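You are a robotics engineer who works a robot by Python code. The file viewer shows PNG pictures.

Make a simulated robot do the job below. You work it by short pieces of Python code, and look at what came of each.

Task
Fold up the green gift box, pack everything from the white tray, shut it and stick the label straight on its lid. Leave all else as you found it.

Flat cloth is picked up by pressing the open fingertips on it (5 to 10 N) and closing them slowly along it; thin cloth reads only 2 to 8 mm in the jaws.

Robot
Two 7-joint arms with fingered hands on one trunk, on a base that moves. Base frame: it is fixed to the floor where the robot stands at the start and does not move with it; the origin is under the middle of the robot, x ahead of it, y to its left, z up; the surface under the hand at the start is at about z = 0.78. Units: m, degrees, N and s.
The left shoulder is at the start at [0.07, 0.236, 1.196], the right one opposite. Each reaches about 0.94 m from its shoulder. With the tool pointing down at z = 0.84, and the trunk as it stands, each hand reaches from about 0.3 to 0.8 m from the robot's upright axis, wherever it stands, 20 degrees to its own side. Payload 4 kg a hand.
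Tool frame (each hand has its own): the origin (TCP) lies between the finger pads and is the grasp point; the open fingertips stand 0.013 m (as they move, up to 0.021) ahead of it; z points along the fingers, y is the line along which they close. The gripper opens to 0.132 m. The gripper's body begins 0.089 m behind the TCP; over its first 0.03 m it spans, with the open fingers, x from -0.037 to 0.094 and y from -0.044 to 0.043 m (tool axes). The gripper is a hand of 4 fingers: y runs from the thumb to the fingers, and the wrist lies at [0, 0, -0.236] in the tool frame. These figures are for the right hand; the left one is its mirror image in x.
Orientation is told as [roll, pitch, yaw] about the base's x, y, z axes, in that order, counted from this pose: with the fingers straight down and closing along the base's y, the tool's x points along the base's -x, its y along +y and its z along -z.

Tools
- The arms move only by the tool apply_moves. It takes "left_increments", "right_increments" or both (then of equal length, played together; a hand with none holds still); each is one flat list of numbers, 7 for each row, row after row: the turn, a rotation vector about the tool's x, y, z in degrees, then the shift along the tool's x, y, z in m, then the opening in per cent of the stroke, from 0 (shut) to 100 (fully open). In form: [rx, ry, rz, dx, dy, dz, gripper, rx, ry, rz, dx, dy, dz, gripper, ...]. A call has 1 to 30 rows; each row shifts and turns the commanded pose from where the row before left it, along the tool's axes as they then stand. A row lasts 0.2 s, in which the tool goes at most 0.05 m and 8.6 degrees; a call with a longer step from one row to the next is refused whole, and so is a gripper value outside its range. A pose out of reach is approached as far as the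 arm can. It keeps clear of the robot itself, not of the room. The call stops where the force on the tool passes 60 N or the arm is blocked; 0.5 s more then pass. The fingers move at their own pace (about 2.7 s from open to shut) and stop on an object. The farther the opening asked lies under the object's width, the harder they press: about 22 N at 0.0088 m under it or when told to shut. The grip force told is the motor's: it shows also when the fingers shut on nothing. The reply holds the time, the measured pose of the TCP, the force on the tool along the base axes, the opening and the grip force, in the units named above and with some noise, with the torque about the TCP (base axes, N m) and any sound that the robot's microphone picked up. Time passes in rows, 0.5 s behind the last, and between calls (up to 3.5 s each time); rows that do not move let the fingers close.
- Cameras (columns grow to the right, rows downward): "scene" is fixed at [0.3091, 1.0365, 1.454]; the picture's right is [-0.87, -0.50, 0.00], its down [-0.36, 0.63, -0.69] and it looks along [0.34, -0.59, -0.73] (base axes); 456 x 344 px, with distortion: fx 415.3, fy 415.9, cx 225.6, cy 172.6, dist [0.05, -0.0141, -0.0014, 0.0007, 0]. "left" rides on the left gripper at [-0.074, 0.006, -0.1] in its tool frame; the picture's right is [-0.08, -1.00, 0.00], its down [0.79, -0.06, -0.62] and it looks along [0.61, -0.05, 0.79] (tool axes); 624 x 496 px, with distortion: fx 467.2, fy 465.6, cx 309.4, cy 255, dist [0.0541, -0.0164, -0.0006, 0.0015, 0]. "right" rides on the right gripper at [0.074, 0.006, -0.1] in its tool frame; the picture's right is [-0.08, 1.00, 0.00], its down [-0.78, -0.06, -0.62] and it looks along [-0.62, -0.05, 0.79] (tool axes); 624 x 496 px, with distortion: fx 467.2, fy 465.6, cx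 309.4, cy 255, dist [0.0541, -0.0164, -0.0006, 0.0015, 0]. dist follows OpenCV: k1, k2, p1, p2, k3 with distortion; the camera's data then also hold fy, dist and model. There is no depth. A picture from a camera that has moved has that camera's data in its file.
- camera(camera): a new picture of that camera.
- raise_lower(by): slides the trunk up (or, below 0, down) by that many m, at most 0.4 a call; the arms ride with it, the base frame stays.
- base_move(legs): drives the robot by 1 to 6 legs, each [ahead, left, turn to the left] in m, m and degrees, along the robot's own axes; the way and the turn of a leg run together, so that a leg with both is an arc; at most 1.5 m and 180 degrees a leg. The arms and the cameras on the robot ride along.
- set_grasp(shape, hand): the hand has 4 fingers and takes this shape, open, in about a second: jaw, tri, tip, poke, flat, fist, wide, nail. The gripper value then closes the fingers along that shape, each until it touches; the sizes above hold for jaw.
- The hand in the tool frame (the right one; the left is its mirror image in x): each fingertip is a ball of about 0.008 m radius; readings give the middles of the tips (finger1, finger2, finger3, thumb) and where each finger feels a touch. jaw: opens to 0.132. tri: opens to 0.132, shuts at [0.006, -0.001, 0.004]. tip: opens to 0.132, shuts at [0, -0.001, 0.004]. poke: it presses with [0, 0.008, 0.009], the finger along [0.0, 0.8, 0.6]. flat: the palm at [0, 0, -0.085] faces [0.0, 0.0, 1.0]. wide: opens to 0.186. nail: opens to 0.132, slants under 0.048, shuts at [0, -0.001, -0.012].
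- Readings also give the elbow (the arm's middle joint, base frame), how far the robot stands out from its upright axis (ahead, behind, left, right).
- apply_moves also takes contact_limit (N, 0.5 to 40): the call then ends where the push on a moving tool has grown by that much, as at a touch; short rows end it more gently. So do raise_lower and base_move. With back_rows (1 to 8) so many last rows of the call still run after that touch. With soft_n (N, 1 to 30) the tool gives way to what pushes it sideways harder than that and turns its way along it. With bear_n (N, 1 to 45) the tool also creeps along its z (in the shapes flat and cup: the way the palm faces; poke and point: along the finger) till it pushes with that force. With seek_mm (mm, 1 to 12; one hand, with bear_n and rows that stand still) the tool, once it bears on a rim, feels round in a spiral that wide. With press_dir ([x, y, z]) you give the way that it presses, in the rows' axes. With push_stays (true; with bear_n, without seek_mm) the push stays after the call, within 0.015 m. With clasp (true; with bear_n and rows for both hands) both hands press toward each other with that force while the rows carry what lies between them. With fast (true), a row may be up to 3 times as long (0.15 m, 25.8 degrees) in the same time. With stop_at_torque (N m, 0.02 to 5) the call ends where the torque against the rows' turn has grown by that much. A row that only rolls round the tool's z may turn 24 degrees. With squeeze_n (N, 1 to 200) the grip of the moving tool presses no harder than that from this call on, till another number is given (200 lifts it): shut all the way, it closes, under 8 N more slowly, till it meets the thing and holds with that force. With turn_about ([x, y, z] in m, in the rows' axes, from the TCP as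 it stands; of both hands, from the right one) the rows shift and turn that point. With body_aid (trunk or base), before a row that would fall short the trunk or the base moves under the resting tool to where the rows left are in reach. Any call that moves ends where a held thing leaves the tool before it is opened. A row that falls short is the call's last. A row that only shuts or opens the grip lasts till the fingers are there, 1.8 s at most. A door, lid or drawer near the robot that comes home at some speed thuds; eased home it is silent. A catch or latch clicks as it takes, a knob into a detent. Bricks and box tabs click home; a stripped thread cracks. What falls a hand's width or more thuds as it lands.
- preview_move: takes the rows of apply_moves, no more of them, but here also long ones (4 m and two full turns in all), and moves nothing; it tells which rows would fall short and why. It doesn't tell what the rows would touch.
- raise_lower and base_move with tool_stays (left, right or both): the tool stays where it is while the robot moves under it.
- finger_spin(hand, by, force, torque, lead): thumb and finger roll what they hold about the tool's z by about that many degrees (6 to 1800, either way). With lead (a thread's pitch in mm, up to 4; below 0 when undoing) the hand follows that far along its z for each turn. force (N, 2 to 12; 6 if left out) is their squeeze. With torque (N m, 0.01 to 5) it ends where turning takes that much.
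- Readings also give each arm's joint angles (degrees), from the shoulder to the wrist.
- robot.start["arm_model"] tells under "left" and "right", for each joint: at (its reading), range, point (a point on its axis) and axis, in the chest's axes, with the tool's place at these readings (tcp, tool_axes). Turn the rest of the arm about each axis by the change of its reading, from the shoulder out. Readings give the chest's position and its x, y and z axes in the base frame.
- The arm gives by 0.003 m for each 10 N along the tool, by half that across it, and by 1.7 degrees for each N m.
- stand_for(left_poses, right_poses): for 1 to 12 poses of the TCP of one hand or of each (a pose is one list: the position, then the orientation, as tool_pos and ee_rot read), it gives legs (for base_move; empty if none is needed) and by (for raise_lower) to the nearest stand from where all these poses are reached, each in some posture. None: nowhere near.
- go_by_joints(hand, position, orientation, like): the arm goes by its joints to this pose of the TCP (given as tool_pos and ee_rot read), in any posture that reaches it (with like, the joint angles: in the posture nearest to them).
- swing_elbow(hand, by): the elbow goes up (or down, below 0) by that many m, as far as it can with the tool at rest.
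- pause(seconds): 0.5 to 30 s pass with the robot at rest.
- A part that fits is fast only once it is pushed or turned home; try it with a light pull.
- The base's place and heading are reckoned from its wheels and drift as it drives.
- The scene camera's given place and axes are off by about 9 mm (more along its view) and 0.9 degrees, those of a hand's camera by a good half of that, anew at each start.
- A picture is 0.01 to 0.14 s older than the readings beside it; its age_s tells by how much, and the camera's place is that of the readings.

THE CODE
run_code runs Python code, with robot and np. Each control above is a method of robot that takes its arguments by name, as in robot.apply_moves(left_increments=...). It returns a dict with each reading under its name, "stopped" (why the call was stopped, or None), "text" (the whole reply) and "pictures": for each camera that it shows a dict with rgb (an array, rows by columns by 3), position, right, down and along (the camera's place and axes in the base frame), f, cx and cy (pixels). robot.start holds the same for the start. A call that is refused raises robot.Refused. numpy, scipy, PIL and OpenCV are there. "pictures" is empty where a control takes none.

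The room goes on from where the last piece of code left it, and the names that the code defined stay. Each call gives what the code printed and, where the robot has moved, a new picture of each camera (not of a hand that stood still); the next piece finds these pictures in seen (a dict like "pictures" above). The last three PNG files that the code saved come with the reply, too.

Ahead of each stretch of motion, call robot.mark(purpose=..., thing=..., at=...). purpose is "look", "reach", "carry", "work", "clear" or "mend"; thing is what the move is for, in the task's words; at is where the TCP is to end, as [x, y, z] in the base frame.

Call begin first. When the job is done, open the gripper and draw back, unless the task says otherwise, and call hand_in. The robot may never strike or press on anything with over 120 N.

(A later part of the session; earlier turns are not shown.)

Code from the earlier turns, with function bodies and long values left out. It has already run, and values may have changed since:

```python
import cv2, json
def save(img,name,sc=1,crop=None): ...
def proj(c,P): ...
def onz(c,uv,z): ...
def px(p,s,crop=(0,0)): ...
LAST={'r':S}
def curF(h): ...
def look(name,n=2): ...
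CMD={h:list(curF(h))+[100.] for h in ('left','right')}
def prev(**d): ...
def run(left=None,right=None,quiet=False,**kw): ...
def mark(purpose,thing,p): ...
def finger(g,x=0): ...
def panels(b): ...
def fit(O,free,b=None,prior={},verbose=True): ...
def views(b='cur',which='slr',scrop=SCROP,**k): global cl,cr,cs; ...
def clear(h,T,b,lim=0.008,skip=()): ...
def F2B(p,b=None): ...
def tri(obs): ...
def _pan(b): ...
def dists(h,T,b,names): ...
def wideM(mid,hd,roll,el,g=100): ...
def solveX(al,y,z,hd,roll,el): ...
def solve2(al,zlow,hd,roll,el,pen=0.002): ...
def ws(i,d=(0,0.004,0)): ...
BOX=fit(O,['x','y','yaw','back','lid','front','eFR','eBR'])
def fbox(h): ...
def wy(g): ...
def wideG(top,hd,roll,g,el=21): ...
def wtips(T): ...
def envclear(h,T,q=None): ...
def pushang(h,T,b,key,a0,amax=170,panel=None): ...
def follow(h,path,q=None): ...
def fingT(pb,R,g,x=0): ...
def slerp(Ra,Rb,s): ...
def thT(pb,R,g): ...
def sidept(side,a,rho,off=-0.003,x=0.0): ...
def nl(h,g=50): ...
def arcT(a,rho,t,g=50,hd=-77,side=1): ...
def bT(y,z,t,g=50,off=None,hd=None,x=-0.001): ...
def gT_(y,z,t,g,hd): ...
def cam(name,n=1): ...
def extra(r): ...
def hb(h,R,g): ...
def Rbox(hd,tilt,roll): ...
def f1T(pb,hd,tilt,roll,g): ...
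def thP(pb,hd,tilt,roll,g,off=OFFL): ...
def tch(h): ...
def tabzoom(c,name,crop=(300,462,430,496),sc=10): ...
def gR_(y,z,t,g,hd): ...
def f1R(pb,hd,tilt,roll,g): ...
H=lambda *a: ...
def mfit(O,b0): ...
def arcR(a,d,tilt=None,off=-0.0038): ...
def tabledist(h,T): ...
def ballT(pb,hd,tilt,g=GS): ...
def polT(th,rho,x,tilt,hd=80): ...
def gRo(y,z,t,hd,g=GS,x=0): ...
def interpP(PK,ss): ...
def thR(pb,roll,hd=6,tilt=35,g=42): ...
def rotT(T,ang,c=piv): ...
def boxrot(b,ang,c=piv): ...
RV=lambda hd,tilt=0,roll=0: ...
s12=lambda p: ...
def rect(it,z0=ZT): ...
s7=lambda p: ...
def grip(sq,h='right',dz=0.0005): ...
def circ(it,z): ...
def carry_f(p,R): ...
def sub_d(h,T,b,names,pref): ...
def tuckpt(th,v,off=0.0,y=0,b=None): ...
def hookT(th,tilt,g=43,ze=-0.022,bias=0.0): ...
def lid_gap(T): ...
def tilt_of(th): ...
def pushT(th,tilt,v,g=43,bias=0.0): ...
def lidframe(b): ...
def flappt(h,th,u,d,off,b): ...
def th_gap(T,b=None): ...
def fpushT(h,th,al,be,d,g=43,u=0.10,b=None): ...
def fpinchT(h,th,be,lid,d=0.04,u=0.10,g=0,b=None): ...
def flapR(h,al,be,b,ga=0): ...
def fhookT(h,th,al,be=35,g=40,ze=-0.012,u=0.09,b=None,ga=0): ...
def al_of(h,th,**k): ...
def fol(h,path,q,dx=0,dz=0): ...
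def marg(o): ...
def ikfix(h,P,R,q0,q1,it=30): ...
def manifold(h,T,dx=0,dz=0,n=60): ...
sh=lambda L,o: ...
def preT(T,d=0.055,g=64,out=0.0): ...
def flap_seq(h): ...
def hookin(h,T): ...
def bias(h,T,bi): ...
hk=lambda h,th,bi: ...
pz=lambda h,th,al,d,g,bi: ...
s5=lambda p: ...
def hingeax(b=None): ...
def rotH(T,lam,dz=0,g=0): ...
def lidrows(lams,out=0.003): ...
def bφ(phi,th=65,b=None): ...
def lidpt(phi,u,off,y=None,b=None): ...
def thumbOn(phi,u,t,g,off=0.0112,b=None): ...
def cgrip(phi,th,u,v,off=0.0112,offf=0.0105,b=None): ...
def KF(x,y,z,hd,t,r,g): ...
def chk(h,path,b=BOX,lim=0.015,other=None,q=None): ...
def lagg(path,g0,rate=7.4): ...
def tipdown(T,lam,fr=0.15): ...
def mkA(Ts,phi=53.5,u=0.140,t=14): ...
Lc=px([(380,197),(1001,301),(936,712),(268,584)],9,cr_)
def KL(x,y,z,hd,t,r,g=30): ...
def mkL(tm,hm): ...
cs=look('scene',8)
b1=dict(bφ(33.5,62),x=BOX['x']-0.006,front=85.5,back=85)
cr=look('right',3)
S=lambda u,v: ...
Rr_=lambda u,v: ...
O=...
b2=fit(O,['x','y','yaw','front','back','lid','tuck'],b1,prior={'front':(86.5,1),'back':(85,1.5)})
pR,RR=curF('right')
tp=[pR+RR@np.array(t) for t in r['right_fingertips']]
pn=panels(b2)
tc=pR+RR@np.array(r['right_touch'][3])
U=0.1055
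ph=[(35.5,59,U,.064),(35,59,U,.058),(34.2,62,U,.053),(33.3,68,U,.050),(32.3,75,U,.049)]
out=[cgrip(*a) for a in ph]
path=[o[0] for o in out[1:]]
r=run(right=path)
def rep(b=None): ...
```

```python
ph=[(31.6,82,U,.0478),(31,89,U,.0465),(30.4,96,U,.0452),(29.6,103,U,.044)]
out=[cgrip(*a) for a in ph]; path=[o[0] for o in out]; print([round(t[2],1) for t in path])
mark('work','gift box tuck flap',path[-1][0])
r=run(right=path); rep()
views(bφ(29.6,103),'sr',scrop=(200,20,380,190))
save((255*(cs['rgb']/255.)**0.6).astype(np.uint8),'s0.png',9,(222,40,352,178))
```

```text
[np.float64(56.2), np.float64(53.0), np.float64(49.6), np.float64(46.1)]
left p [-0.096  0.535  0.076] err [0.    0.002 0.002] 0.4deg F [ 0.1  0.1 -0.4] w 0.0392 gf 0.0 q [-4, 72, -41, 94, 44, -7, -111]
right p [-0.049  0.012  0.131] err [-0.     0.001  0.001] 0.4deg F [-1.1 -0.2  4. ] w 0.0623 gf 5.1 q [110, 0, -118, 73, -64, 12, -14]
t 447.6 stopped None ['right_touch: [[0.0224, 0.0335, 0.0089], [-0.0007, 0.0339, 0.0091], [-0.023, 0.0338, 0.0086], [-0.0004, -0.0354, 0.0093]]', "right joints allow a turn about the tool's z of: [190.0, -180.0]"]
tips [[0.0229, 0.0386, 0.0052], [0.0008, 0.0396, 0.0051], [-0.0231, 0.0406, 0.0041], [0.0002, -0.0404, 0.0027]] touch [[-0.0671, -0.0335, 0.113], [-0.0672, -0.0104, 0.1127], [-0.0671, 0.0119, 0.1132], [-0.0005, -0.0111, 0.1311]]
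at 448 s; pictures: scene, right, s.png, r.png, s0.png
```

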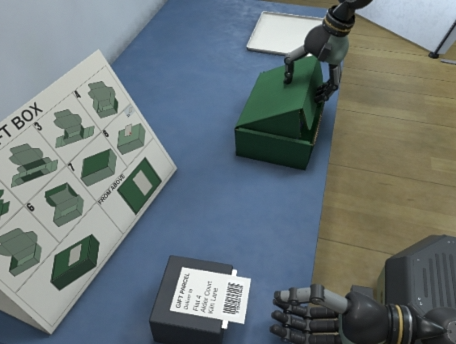

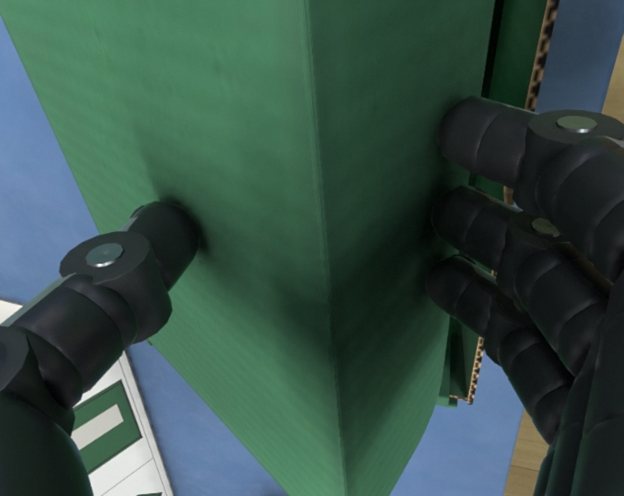

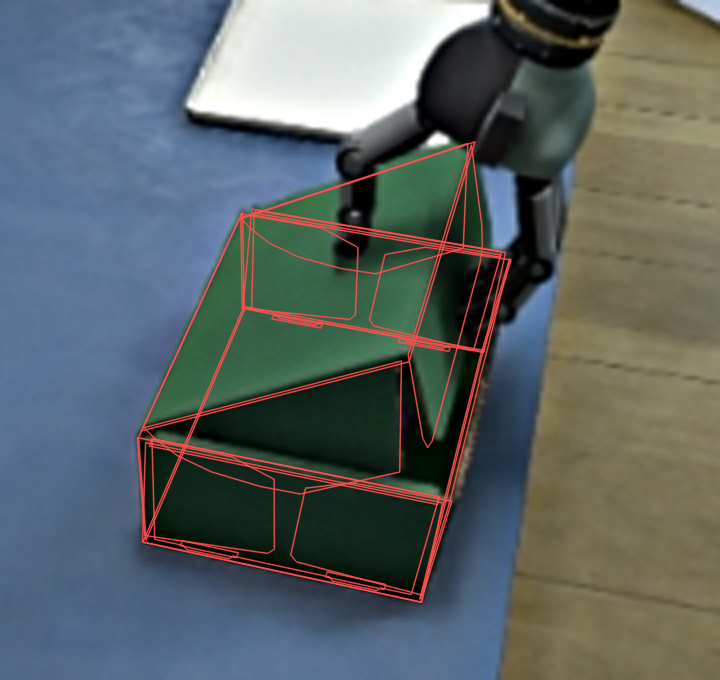

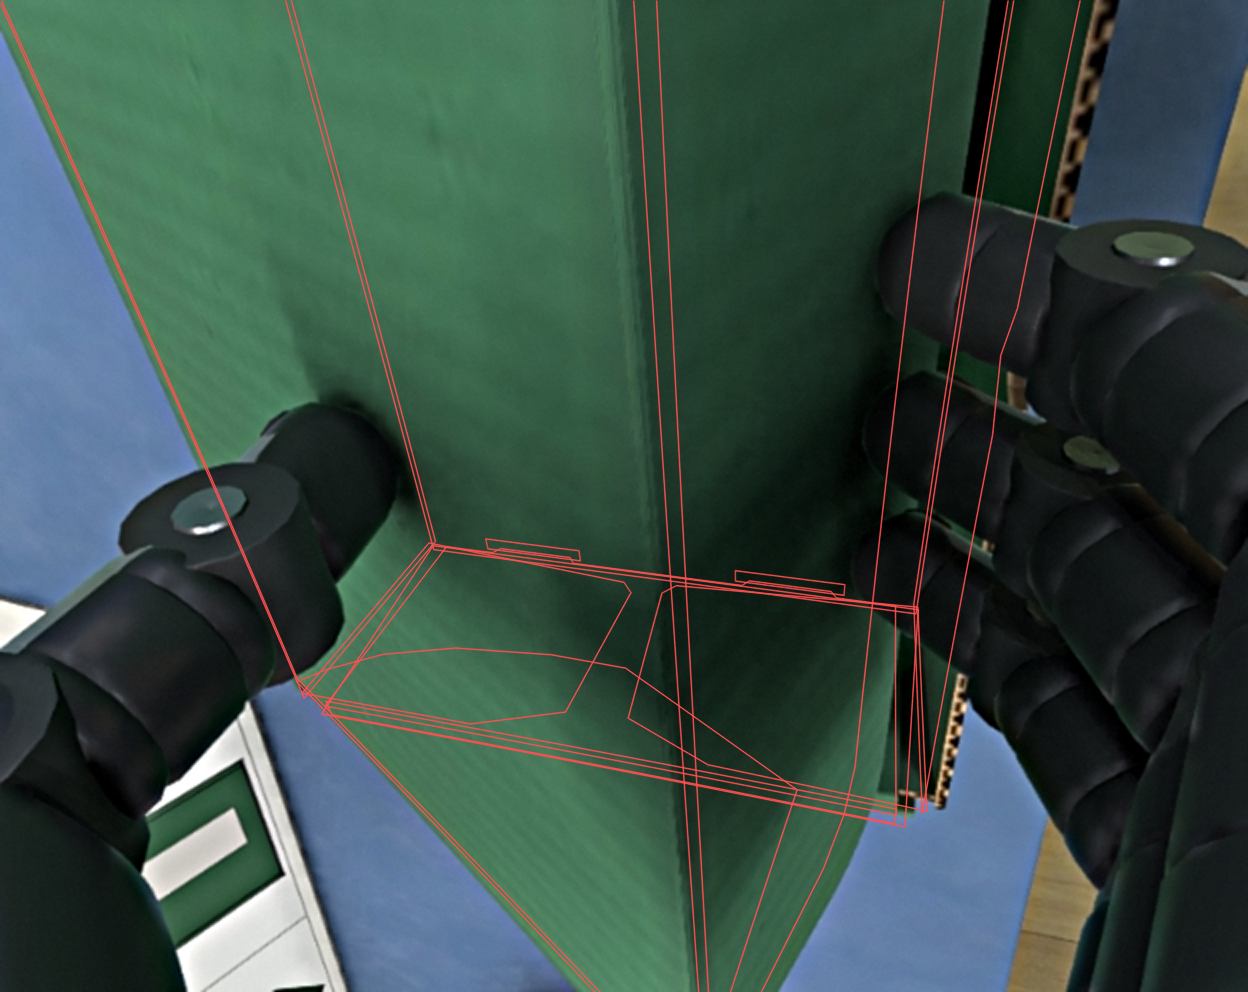

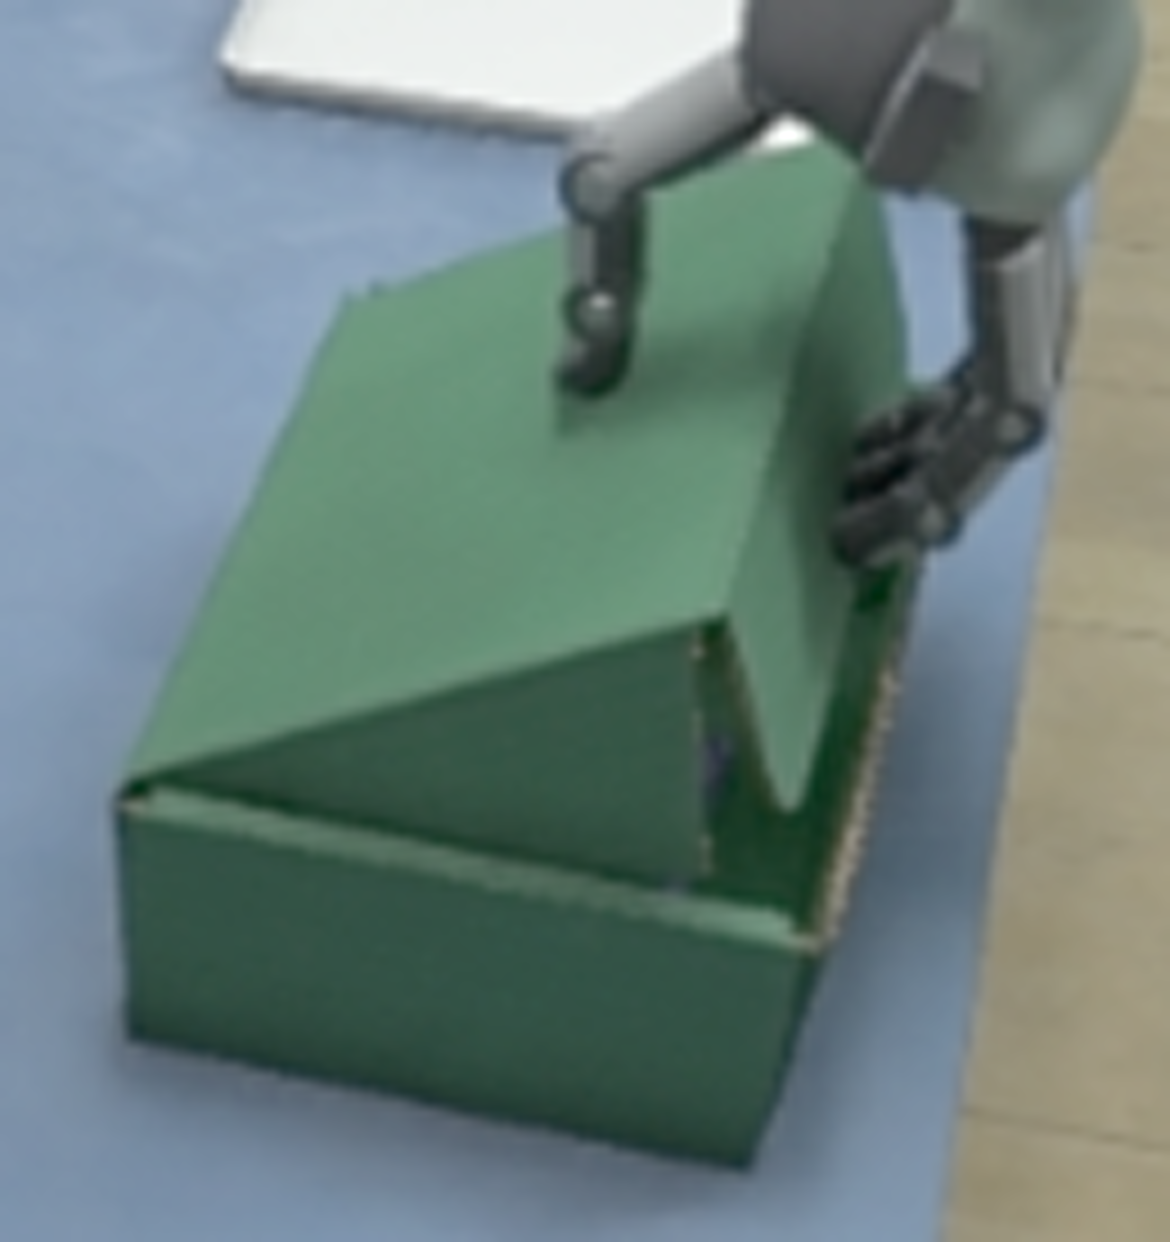

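```python
BOX['front']=85
G=CMD['right'][2]
ph=[(27.8,102.6,U,.0434),(26,102.3,U,.0428),(24.2,101.8,U,.042),(22.4,100.8,U,.0408),(20.6,99.2,U,.0396),(19,97.5,U,.0385)]
path=[]
for a in ph:
    T,t=cgrip(*a); T2=thumbOn(a[0],U,t,G); path.append(T2); print(a,round(T[2],1),round(t,1),T2[0],clear('right',T2,bφ(a[0],a[1]),0.012))
mark('work','gift box tuck flap',path[-1][0])
r=run(right=path,contact_limit=9); rep()
views(bφ(20,97),'sr',scrop=(200,20,380,190))
save((255*(cs['rgb']/255.)**0.6).astype(np.uint8),'s0.png',9,(222,40,352,178))
```

```text
(27.8, 102.6, 0.1055, 0.0434) 46.1 16.8 [-0.051  0.011  0.126] ['lid:thtip 1o', 'tuck:f2tip -1o']
(26, 102.3, 0.1055, 0.0428) 46.0 18.1 [-0.053  0.011  0.122] ['lid:thtip 1o', 'tuck:f3tip -1o']
(24.2, 101.8, 0.1055, 0.042) 45.9 19.2 [-0.054  0.011  0.118] ['lid:thtip 1o', 'tuck:f1tip -1o']
(22.4, 100.8, 0.1055, 0.0408) 45.8 19.9 [-0.056  0.011  0.115] ['lid:thtip 1o', 'tuck:f3tip -0o']
(20.6, 99.2, 0.1055, 0.0396) 46.0 20.4 [-0.057  0.011  0.112] ['lid:thtip 1o', 'tuck:f2tip -1o']
(19, 97.5, 0.1055, 0.0385) 46.2 20.7 [-0.058  0.012  0.109] ['front:f1tip 10i', 'lid:thtip 1o', 'tuck:f3tip -1o']
left p [-0.096  0.535  0.076] err [0.    0.002 0.002] 0.4deg F [ 0.4  0.1 -0.5] w 0.0392 gf 0.0 q [-4, 72, -41, 94, 44, -7, -111]
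right p [-0.059  0.012  0.111] err [-0.001  0.     0.002] 0.5deg F [-0.3  0.6  3.5] w 0.0616 gf 1.6 q [109, 2, -118, 81, -62, 2, -8]
t 449.5 stopped None ['right_touch: [[0.0236, 0.0331, 0.0086], [-0.0007, 0.0327, 0.0101], [-0.0232, 0.0329, 0.0087], [-0.0004, -0.0353, 0.01]]', "right joints allow a turn about the tool's z of: [190.0, -180.0]"]
tips [[0.0231, 0.0378, 0.0045], [0.0001, 0.0392, 0.0041], [-0.0224, 0.0381, 0.0038], [0.0, -0.0396, 0.0041]] touch [[-0.0751, -0.0352, 0.0908], [-0.0739, -0.0109, 0.0895], [-0.0744, 0.0116, 0.0907], [-0.0104, -0.0117, 0.1136]]
at 450 s; pictures: scene, right, s.png, r.png, s0.png
```

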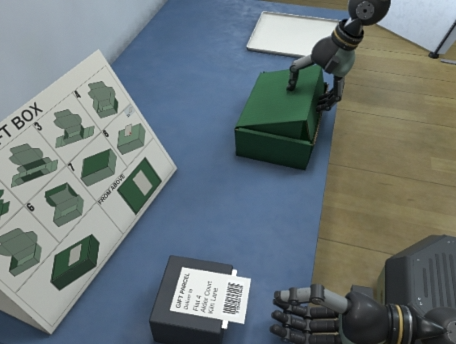

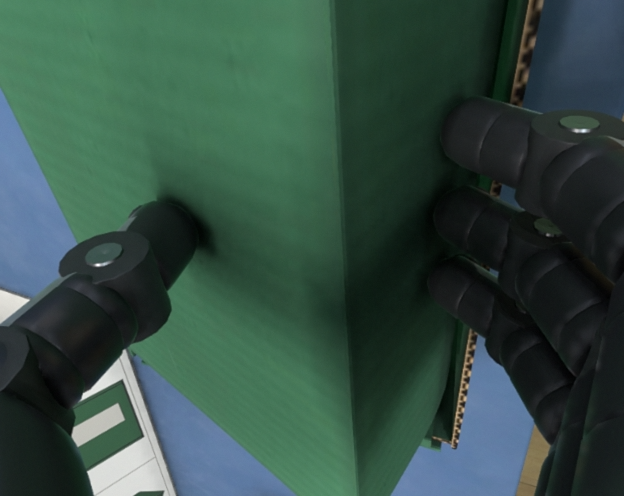

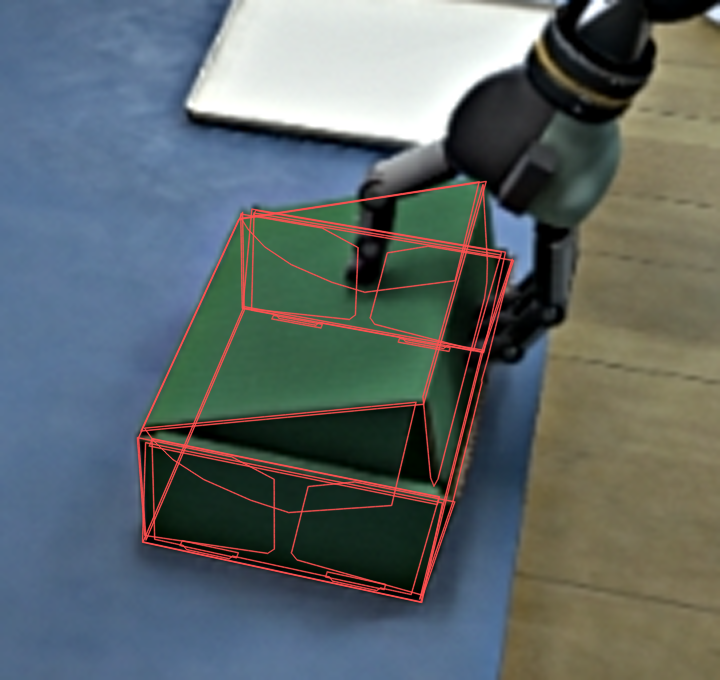

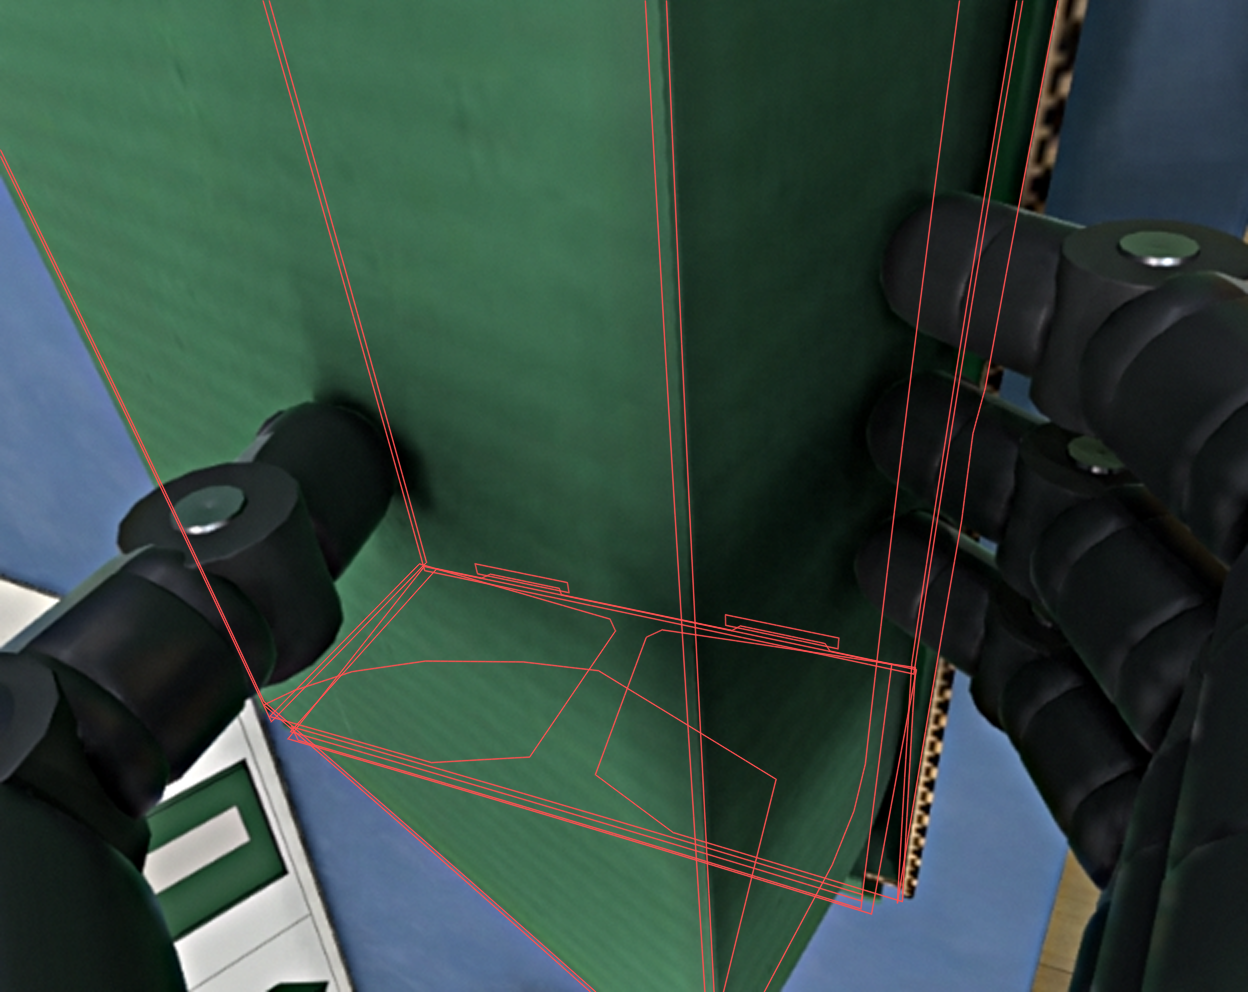

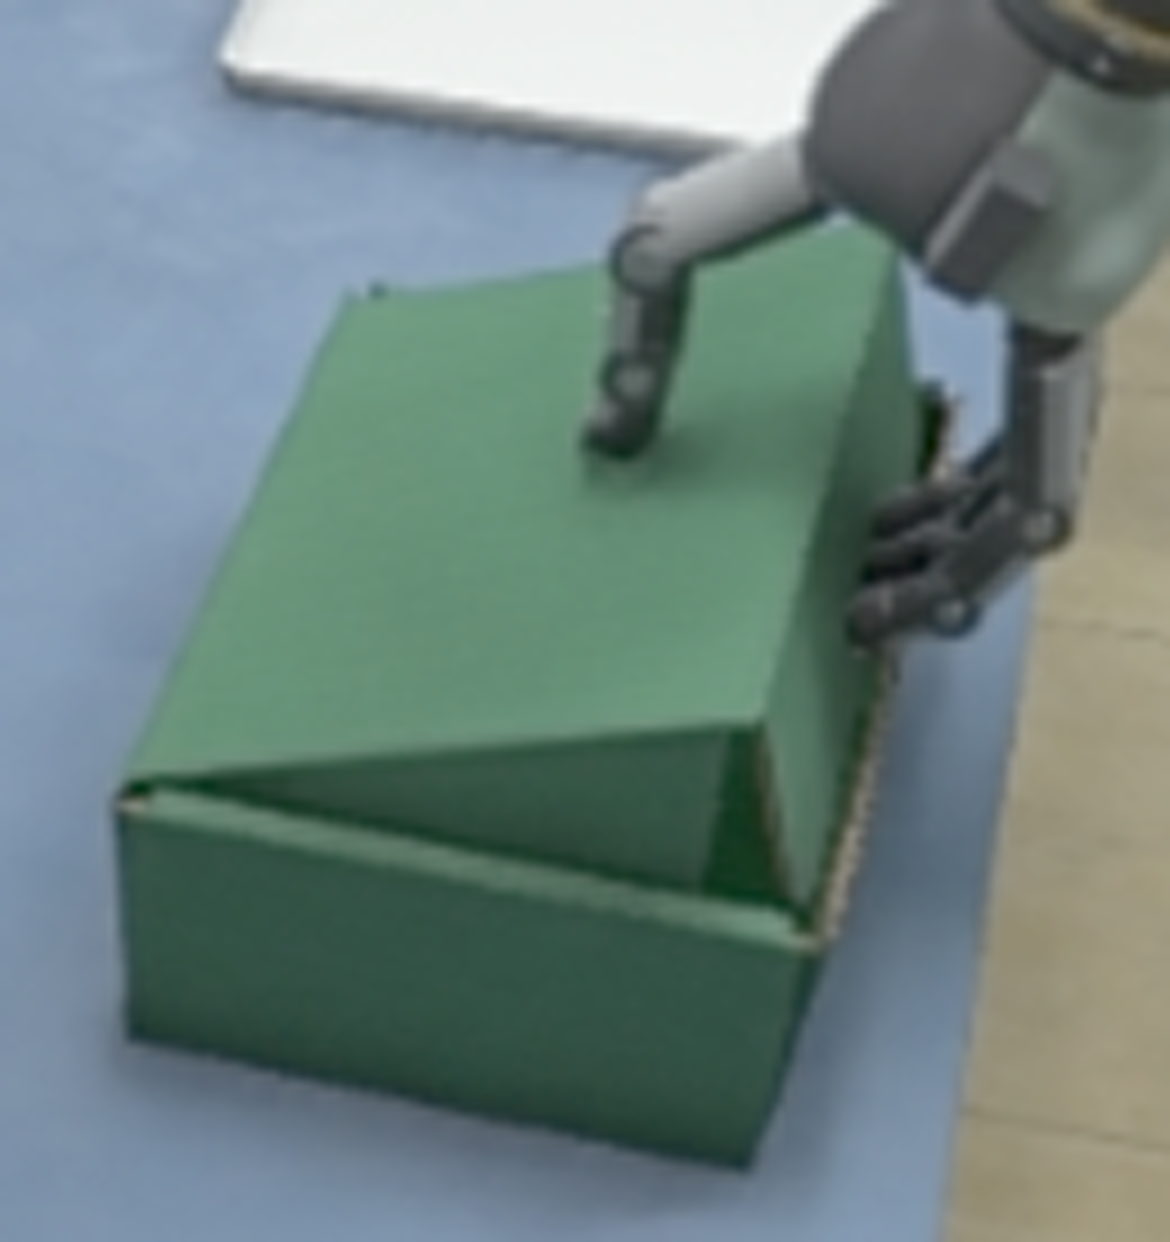

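```python
seq=[(17,18.2),(15,15.2),(13,12.2),(11,9.2),(9,6.2),(7,3.2),(5,0.2),(3,-2.5),(1.2,-4.5),(-0.3,-6),(-1.6,-7),(-2.6,-7.5)]
path=[thumbOn(a,U,t,G) for a,t in seq]
for (a,t),T in zip(seq,path): print(a,t,T[0],F2B(T[0]+T[1]@finger(G)).round(4),clear('right',T,bφ(a,88),0.008))
pv=prev(right=path)
mark('work','gift box lid',path[-1][0])
r=run(right=path,contact_limit=9); rep()
views(bφ(0,85),'sr',scrop=(200,20,380,190))
save((255*(cs['rgb']/255.)**0.6).astype(np.uint8),'s0.png',9,(222,40,352,178))
```

```text
17 18.2 [-0.06   0.012  0.107] [-0.083 -0.012  0.09 ] ['lid:thtip 1o', 'tuck:f2tip -4o']
15 15.2 [-0.062  0.012  0.106] [-0.085 -0.012  0.091] ['lid:thtip 1o', 'tuck:f3tip 0o']
13 12.2 [-0.063  0.012  0.104] [-0.087 -0.012  0.091] ['lid:thtip 1o', 'tuck:f3tip 4o']
11 9.2 [-0.065  0.012  0.103] [-0.089 -0.012  0.092] ['lid:thtip 1o', 'tuck:f1tip 7o']
9 6.2 [-0.066  0.012  0.101] [-0.091 -0.012  0.092] ['lid:thtip 1o']
7 3.2 [-0.067  0.012  0.1  ] [-0.092 -0.012  0.093] ['lid:thtip 1o']
5 0.2 [-0.067  0.012  0.098] [-0.093 -0.012  0.093] ['lid:thtip 1o']
3 -2.5 [-0.068  0.012  0.097] [-0.094 -0.012  0.093] ['lid:thtip 1o']
1.2 -4.5 [-0.068  0.012  0.095] [-0.094 -0.012  0.093] ['lid:thtip 1o']
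-0.3 -6 [-0.068  0.012  0.093] [-0.094 -0.012  0.092] ['lid:thtip 1o']
-1.6 -7 [-0.068  0.012  0.091] [-0.094 -0.012  0.091] ['lid:thtip 1o']
-2.6 -7.5 [-0.068  0.012  0.09 ] [-0.094 -0.012  0.09 ] ['front:f2tip 7o', 'lid:thtip 1o']
12 rows: every row is in reach
right fingertips at the last pose, as now bent (base frame): [[0.51, 0.201, 0.873], [0.503, 0.223, 0.873], [0.498, 0.245, 0.873], [0.582, 0.241, 0.864]]
left p [-0.095  0.534  0.076] err [0.001 0.001 0.002] 0.4deg F [ 0.5 -0.3 -0.9] w 0.0392 gf 0.2 q [-4, 72, -41, 94, 44, -7, -111]
right p [-0.063  0.011  0.105] err [0. 0. 0.] 0.0deg F [ 0.4  0.1 -0.3] w 0.0612 gf 0.0 q [107, 0, -118, 73, -64, 12, -14]
t 451.0 stopped stopped in row 5 (right hand): the held thing left the tool; the commanded pose is now the measured one ["right joints allow a turn about the tool's z of: [190.0, -180.0]", 'stopped in row 5 (right hand): the held thing left the tool; the commanded pose is now the measured one']
tips [[0.0231, 0.0378, 0.0045], [0.0001, 0.0377, 0.0048], [-0.023, 0.0379, 0.0054], [-0.0002, -0.0418, 0.0036]] touch None
at 451 s; pictures: scene, right, s.png, r.png, s0.png
```

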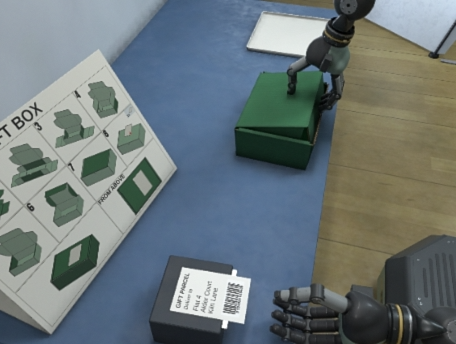

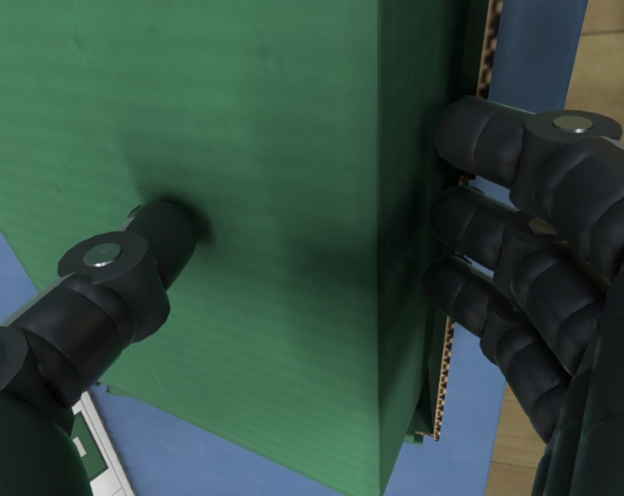

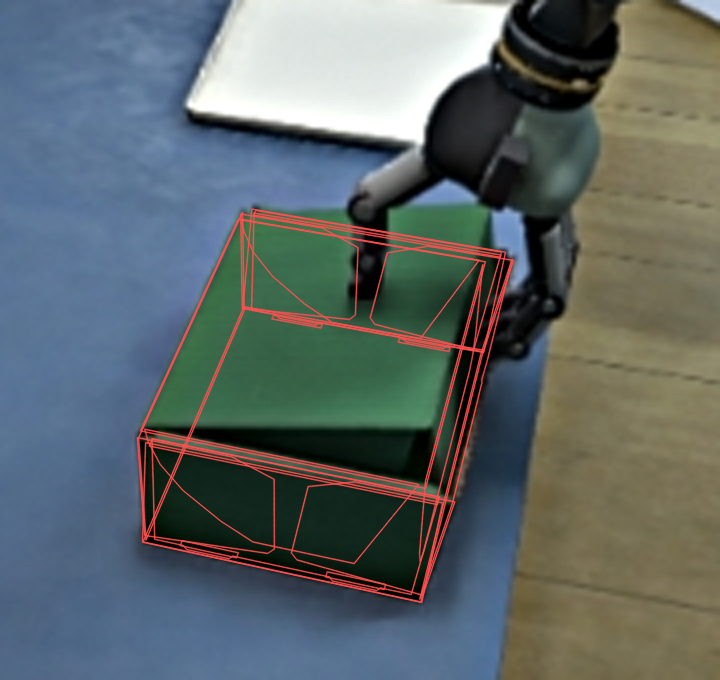

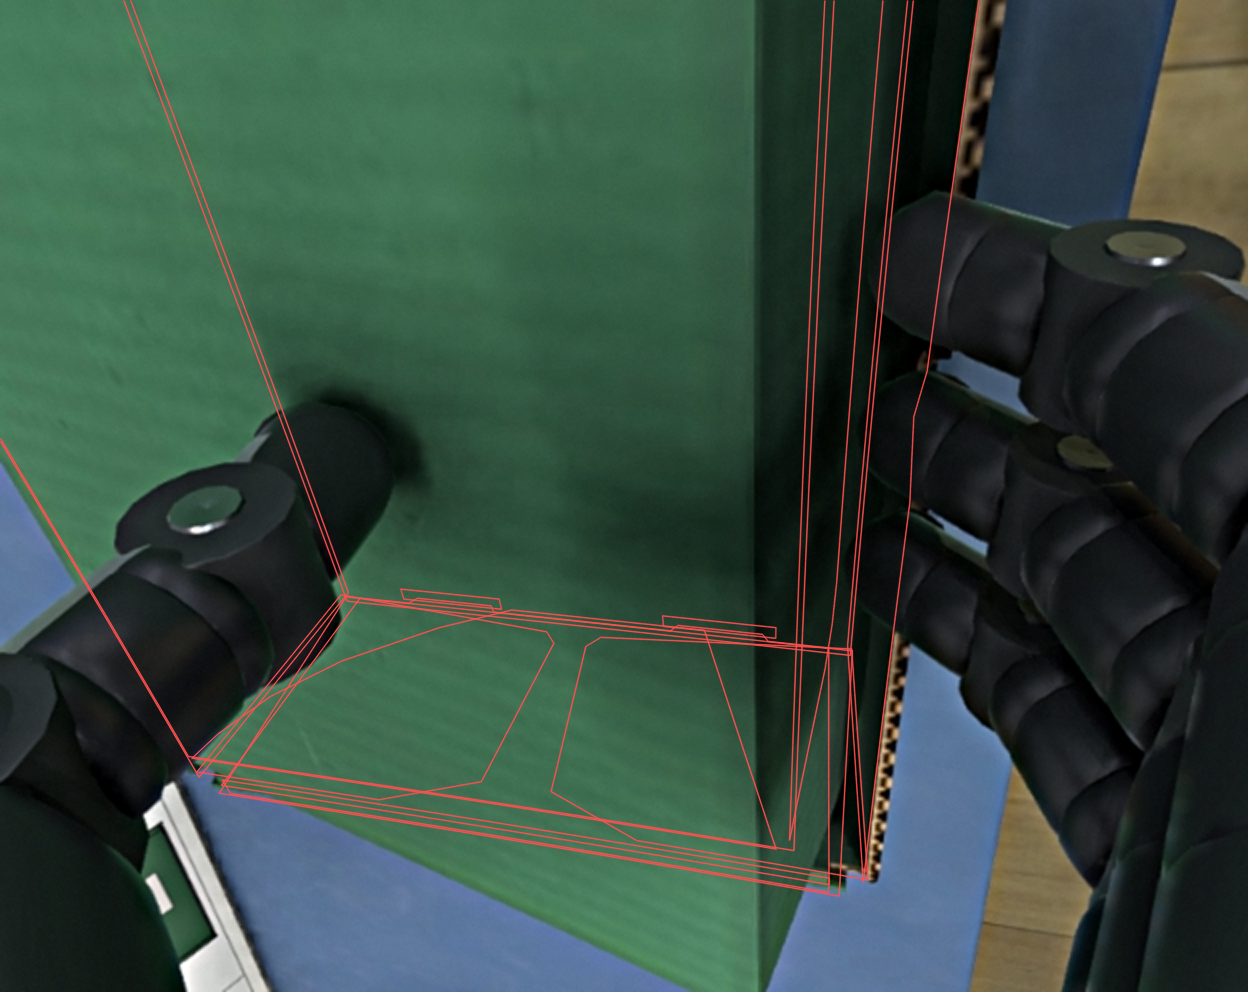

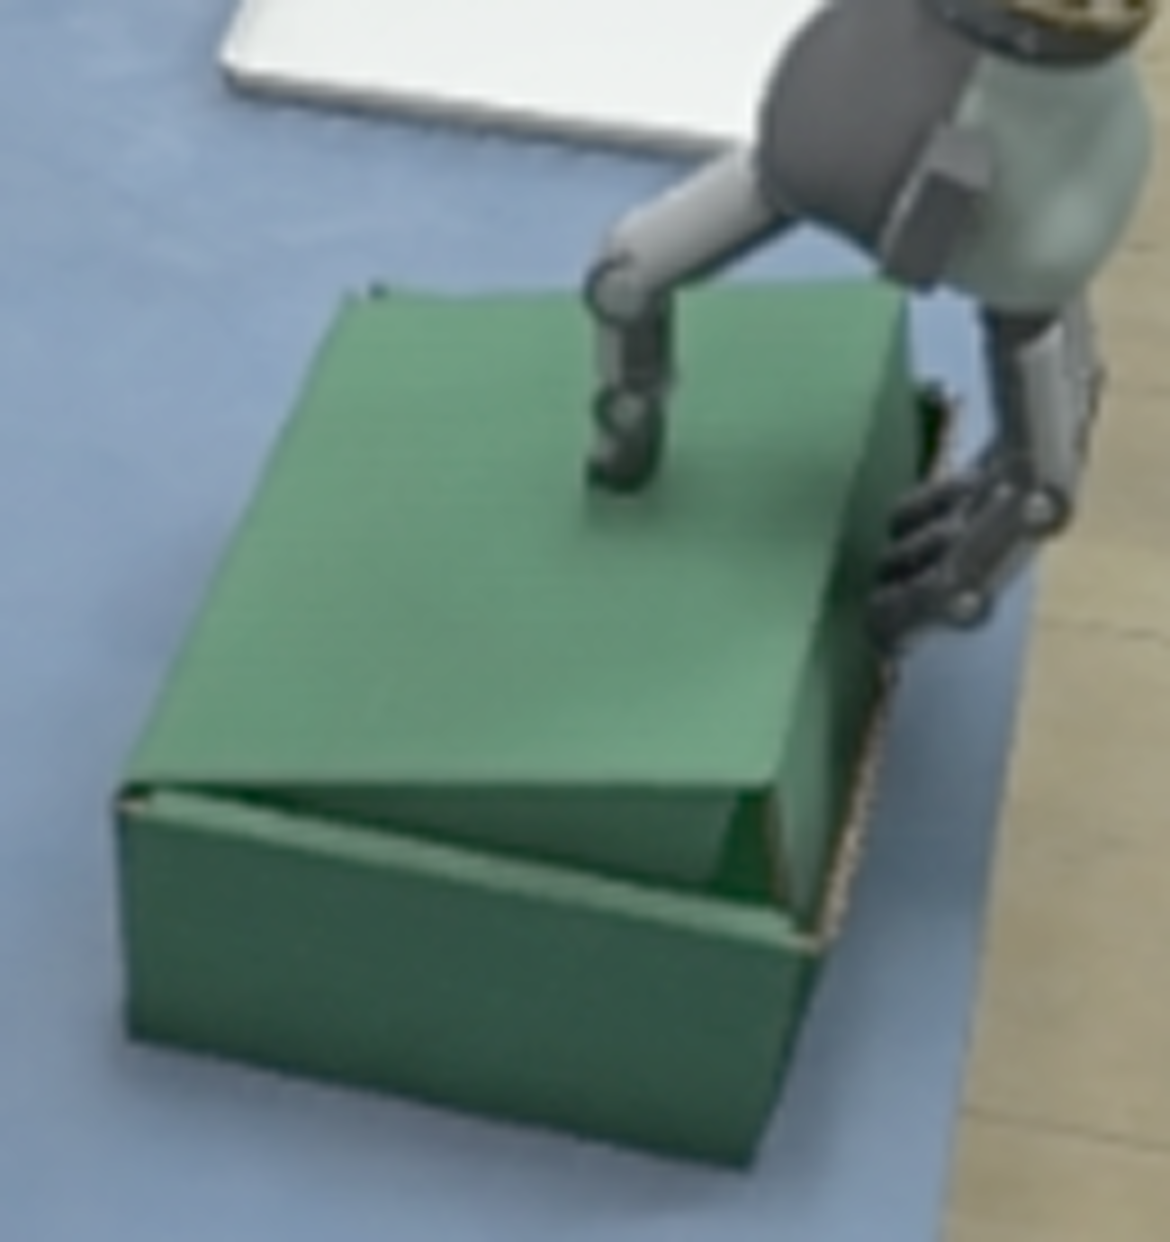

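```python
mark('work','gift box lid',path[-1][0])
r=run(right=path[3:],contact_limit=10); rep()
views(bφ(0,85),'sr',scrop=(200,20,380,190))
save((255*(cs['rgb']/255.)**0.6).astype(np.uint8),'s0.png',9,(222,40,352,178))
```

```text
left p [-0.096  0.534  0.076] err [0.001 0.001 0.002] 0.4deg F [-0.2  0.5  0.2] w 0.0392 gf 0.1 q [-4, 72, -41, 94, 44, -7, -111]
right p [-0.065  0.012  0.093] err [0.003 0.001 0.003] 0.9deg F [ 1.8 -1.2  5.7] w 0.0594 gf 0.0 q [102, -16, -137, 38, -69, 51, -32]
t 453.3 stopped None ['right_touch: [-, -, -, [-0.0006, -0.0423, 0.0141]]', "right joints allow a turn about the tool's z of: [210.0, -160.0]"]
tips [[0.0231, 0.0378, 0.0045], [0.0006, 0.039, 0.005], [-0.023, 0.0379, 0.0054], [0.0004, -0.0378, 0.003]] touch [None, None, None, [-0.0125, -0.0109, 0.0739]]
at 453 s; pictures: scene, right, s.png, r.png, s0.png
```

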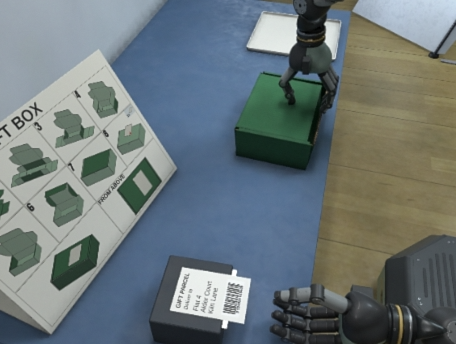

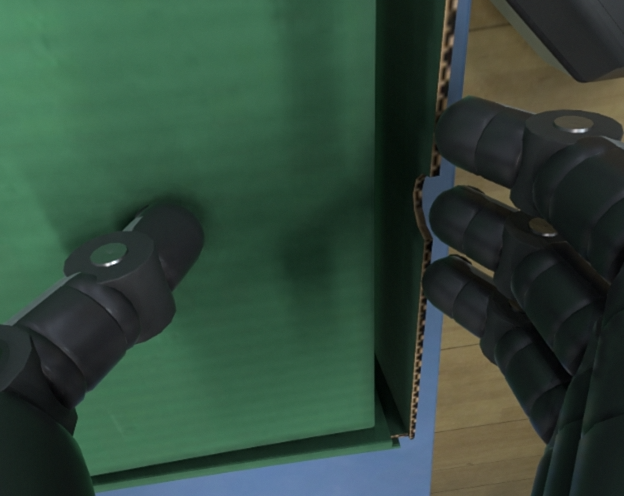

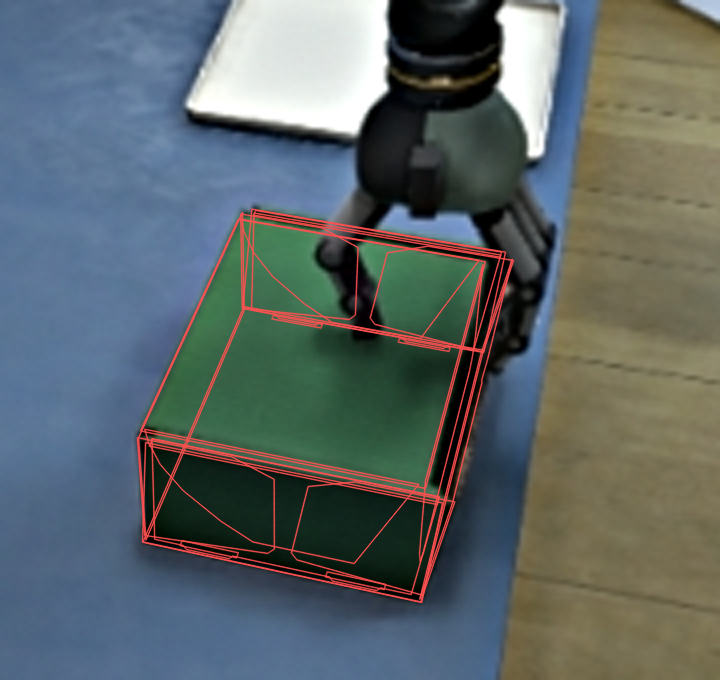

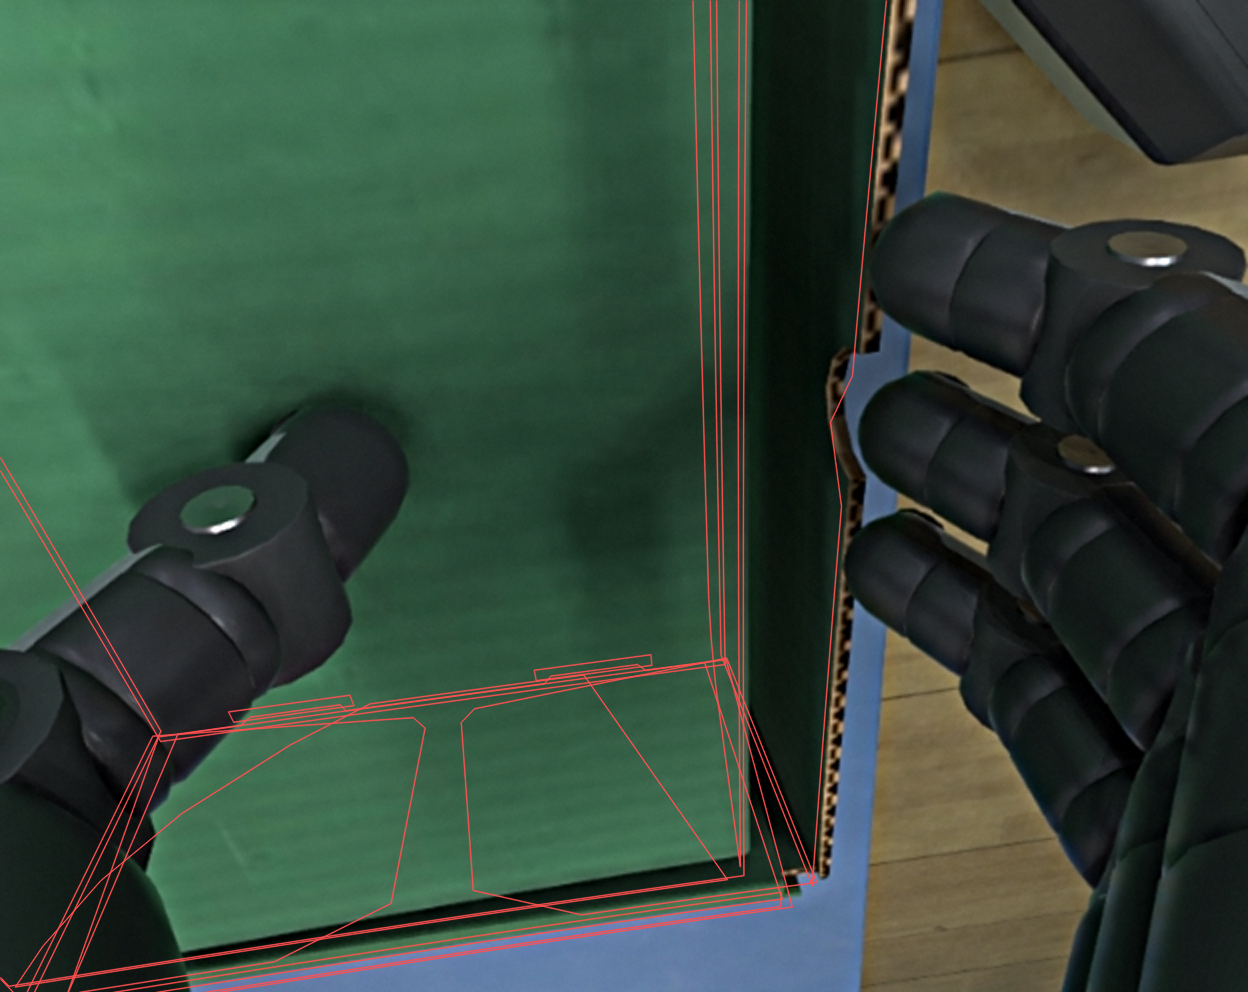

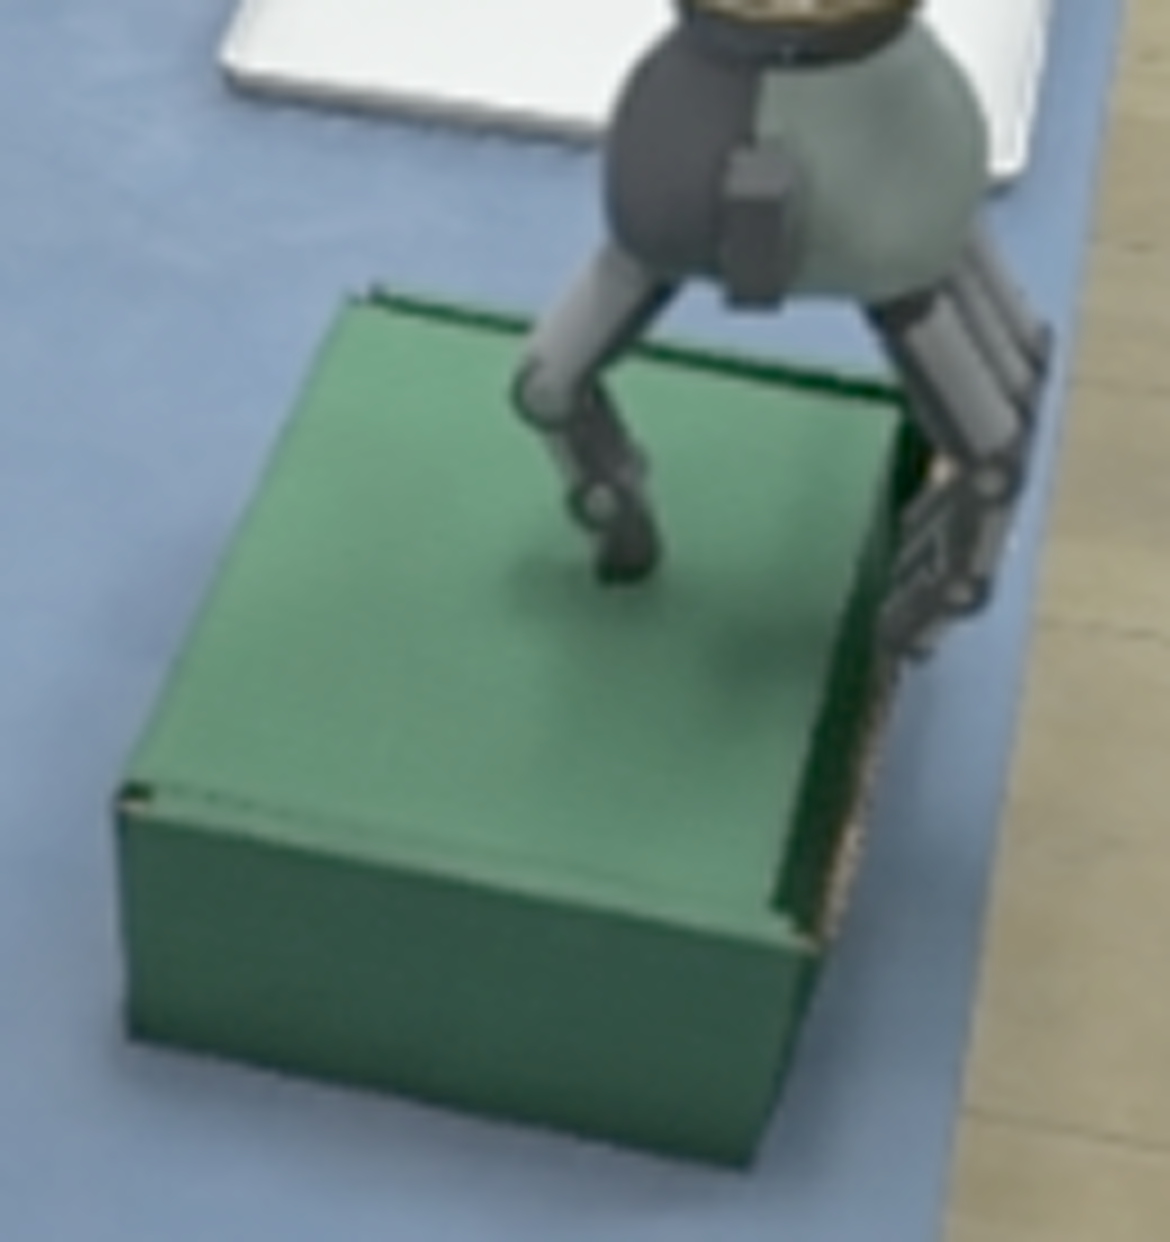

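```python
BOX.update(bφ(-1.3,83))
cl=look('left',4); print(cl['position'])
im=(255*(cl['rgb']/255.)**0.7).astype(np.uint8)
save(im,'l0.png',5,(250,0,370,240))
Lp=np.array([[0.0767,0.5088,0.071],[-0.0383,0.4991,0.071],[-0.0446,0.5764,0.071],[0.0698,0.5849,0.071]])
print(((proj(cl,Lp)+0.5-[250,0])*5).round(0))
print(((proj(cl,np.array([[-0.013,0.489,0.071],[-0.003,0.483,0.07],[-0.003,0.483,0.0]]))+0.5-[250,0])*5).round(0))
```

```text
[-0.203  0.596  0.075]
[[ 283.  610.]
 [ 221. 1164.]
 [ 285.  120.]
 [ 334. -141.]]
[[ 231. 1119.]
 [ 223. 1122.]
 [-495. 1064.]]
at 453 s; pictures: l0.png
```

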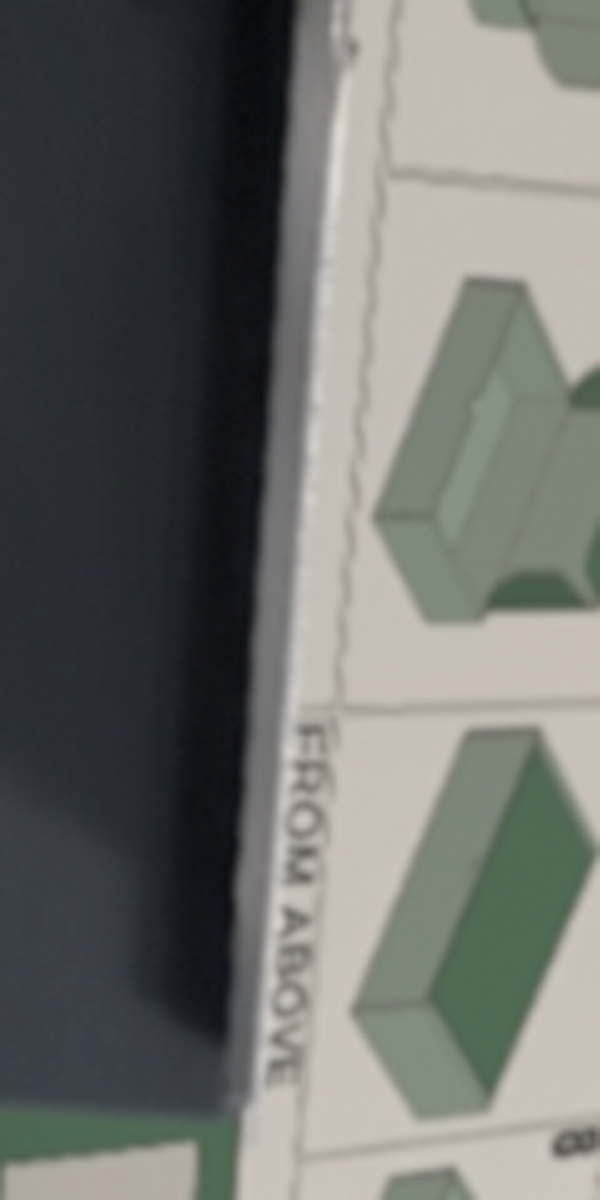

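```python
cs=look('scene',6)
a=tri([(cs,Lc[2]),(cl,px((355,48),5,(250,0)))]); b_=tri([(cs,Lc[1]),(cl,px((255,1145),5,(250,0)))])
print(a,b_)
print(tri([(cs,px((876,222),9,(140,245))),(cl,px((246,1103),5,(250,0)))]))
for z in (0.0745,):
    P=onz(cs,Lc,z); print(P.round(4))
im2=cv2.convertScaleAbs(cl['rgb'],alpha=2.2,beta=-230)
save(np.concatenate([im2[0:60,290:340],im2[190:250,275:325]],1),'l0.png',12)
print(curF('left'), LAST['r']['left_fingertips'])
```

```text
(array([-0.045,  0.58 ,  0.075]), [0.7, 3.8]) (array([-0.038,  0.501,  0.074]), [0.1, 0.5])
(array([-0.013,  0.49 ,  0.072]), [0.1, 0.4])
[[ 0.076  0.511  0.074]
 [-0.039  0.501  0.074]
 [-0.045  0.578  0.074]
 [ 0.069  0.587  0.074]]
(array([-0.095,  0.535,  0.076]), array([[ 0.089, -0.031,  0.996],
       [-0.996, -0.003,  0.089],
       [ 0.   , -1.   , -0.031]])) [[-0.0234, 0.028, 0.0065], [0.0002, 0.0281, 0.0057], [0.0227, 0.028, 0.0057], [0.0005, -0.0287, 0.0022]]
at 453 s; pictures: l0.png
```

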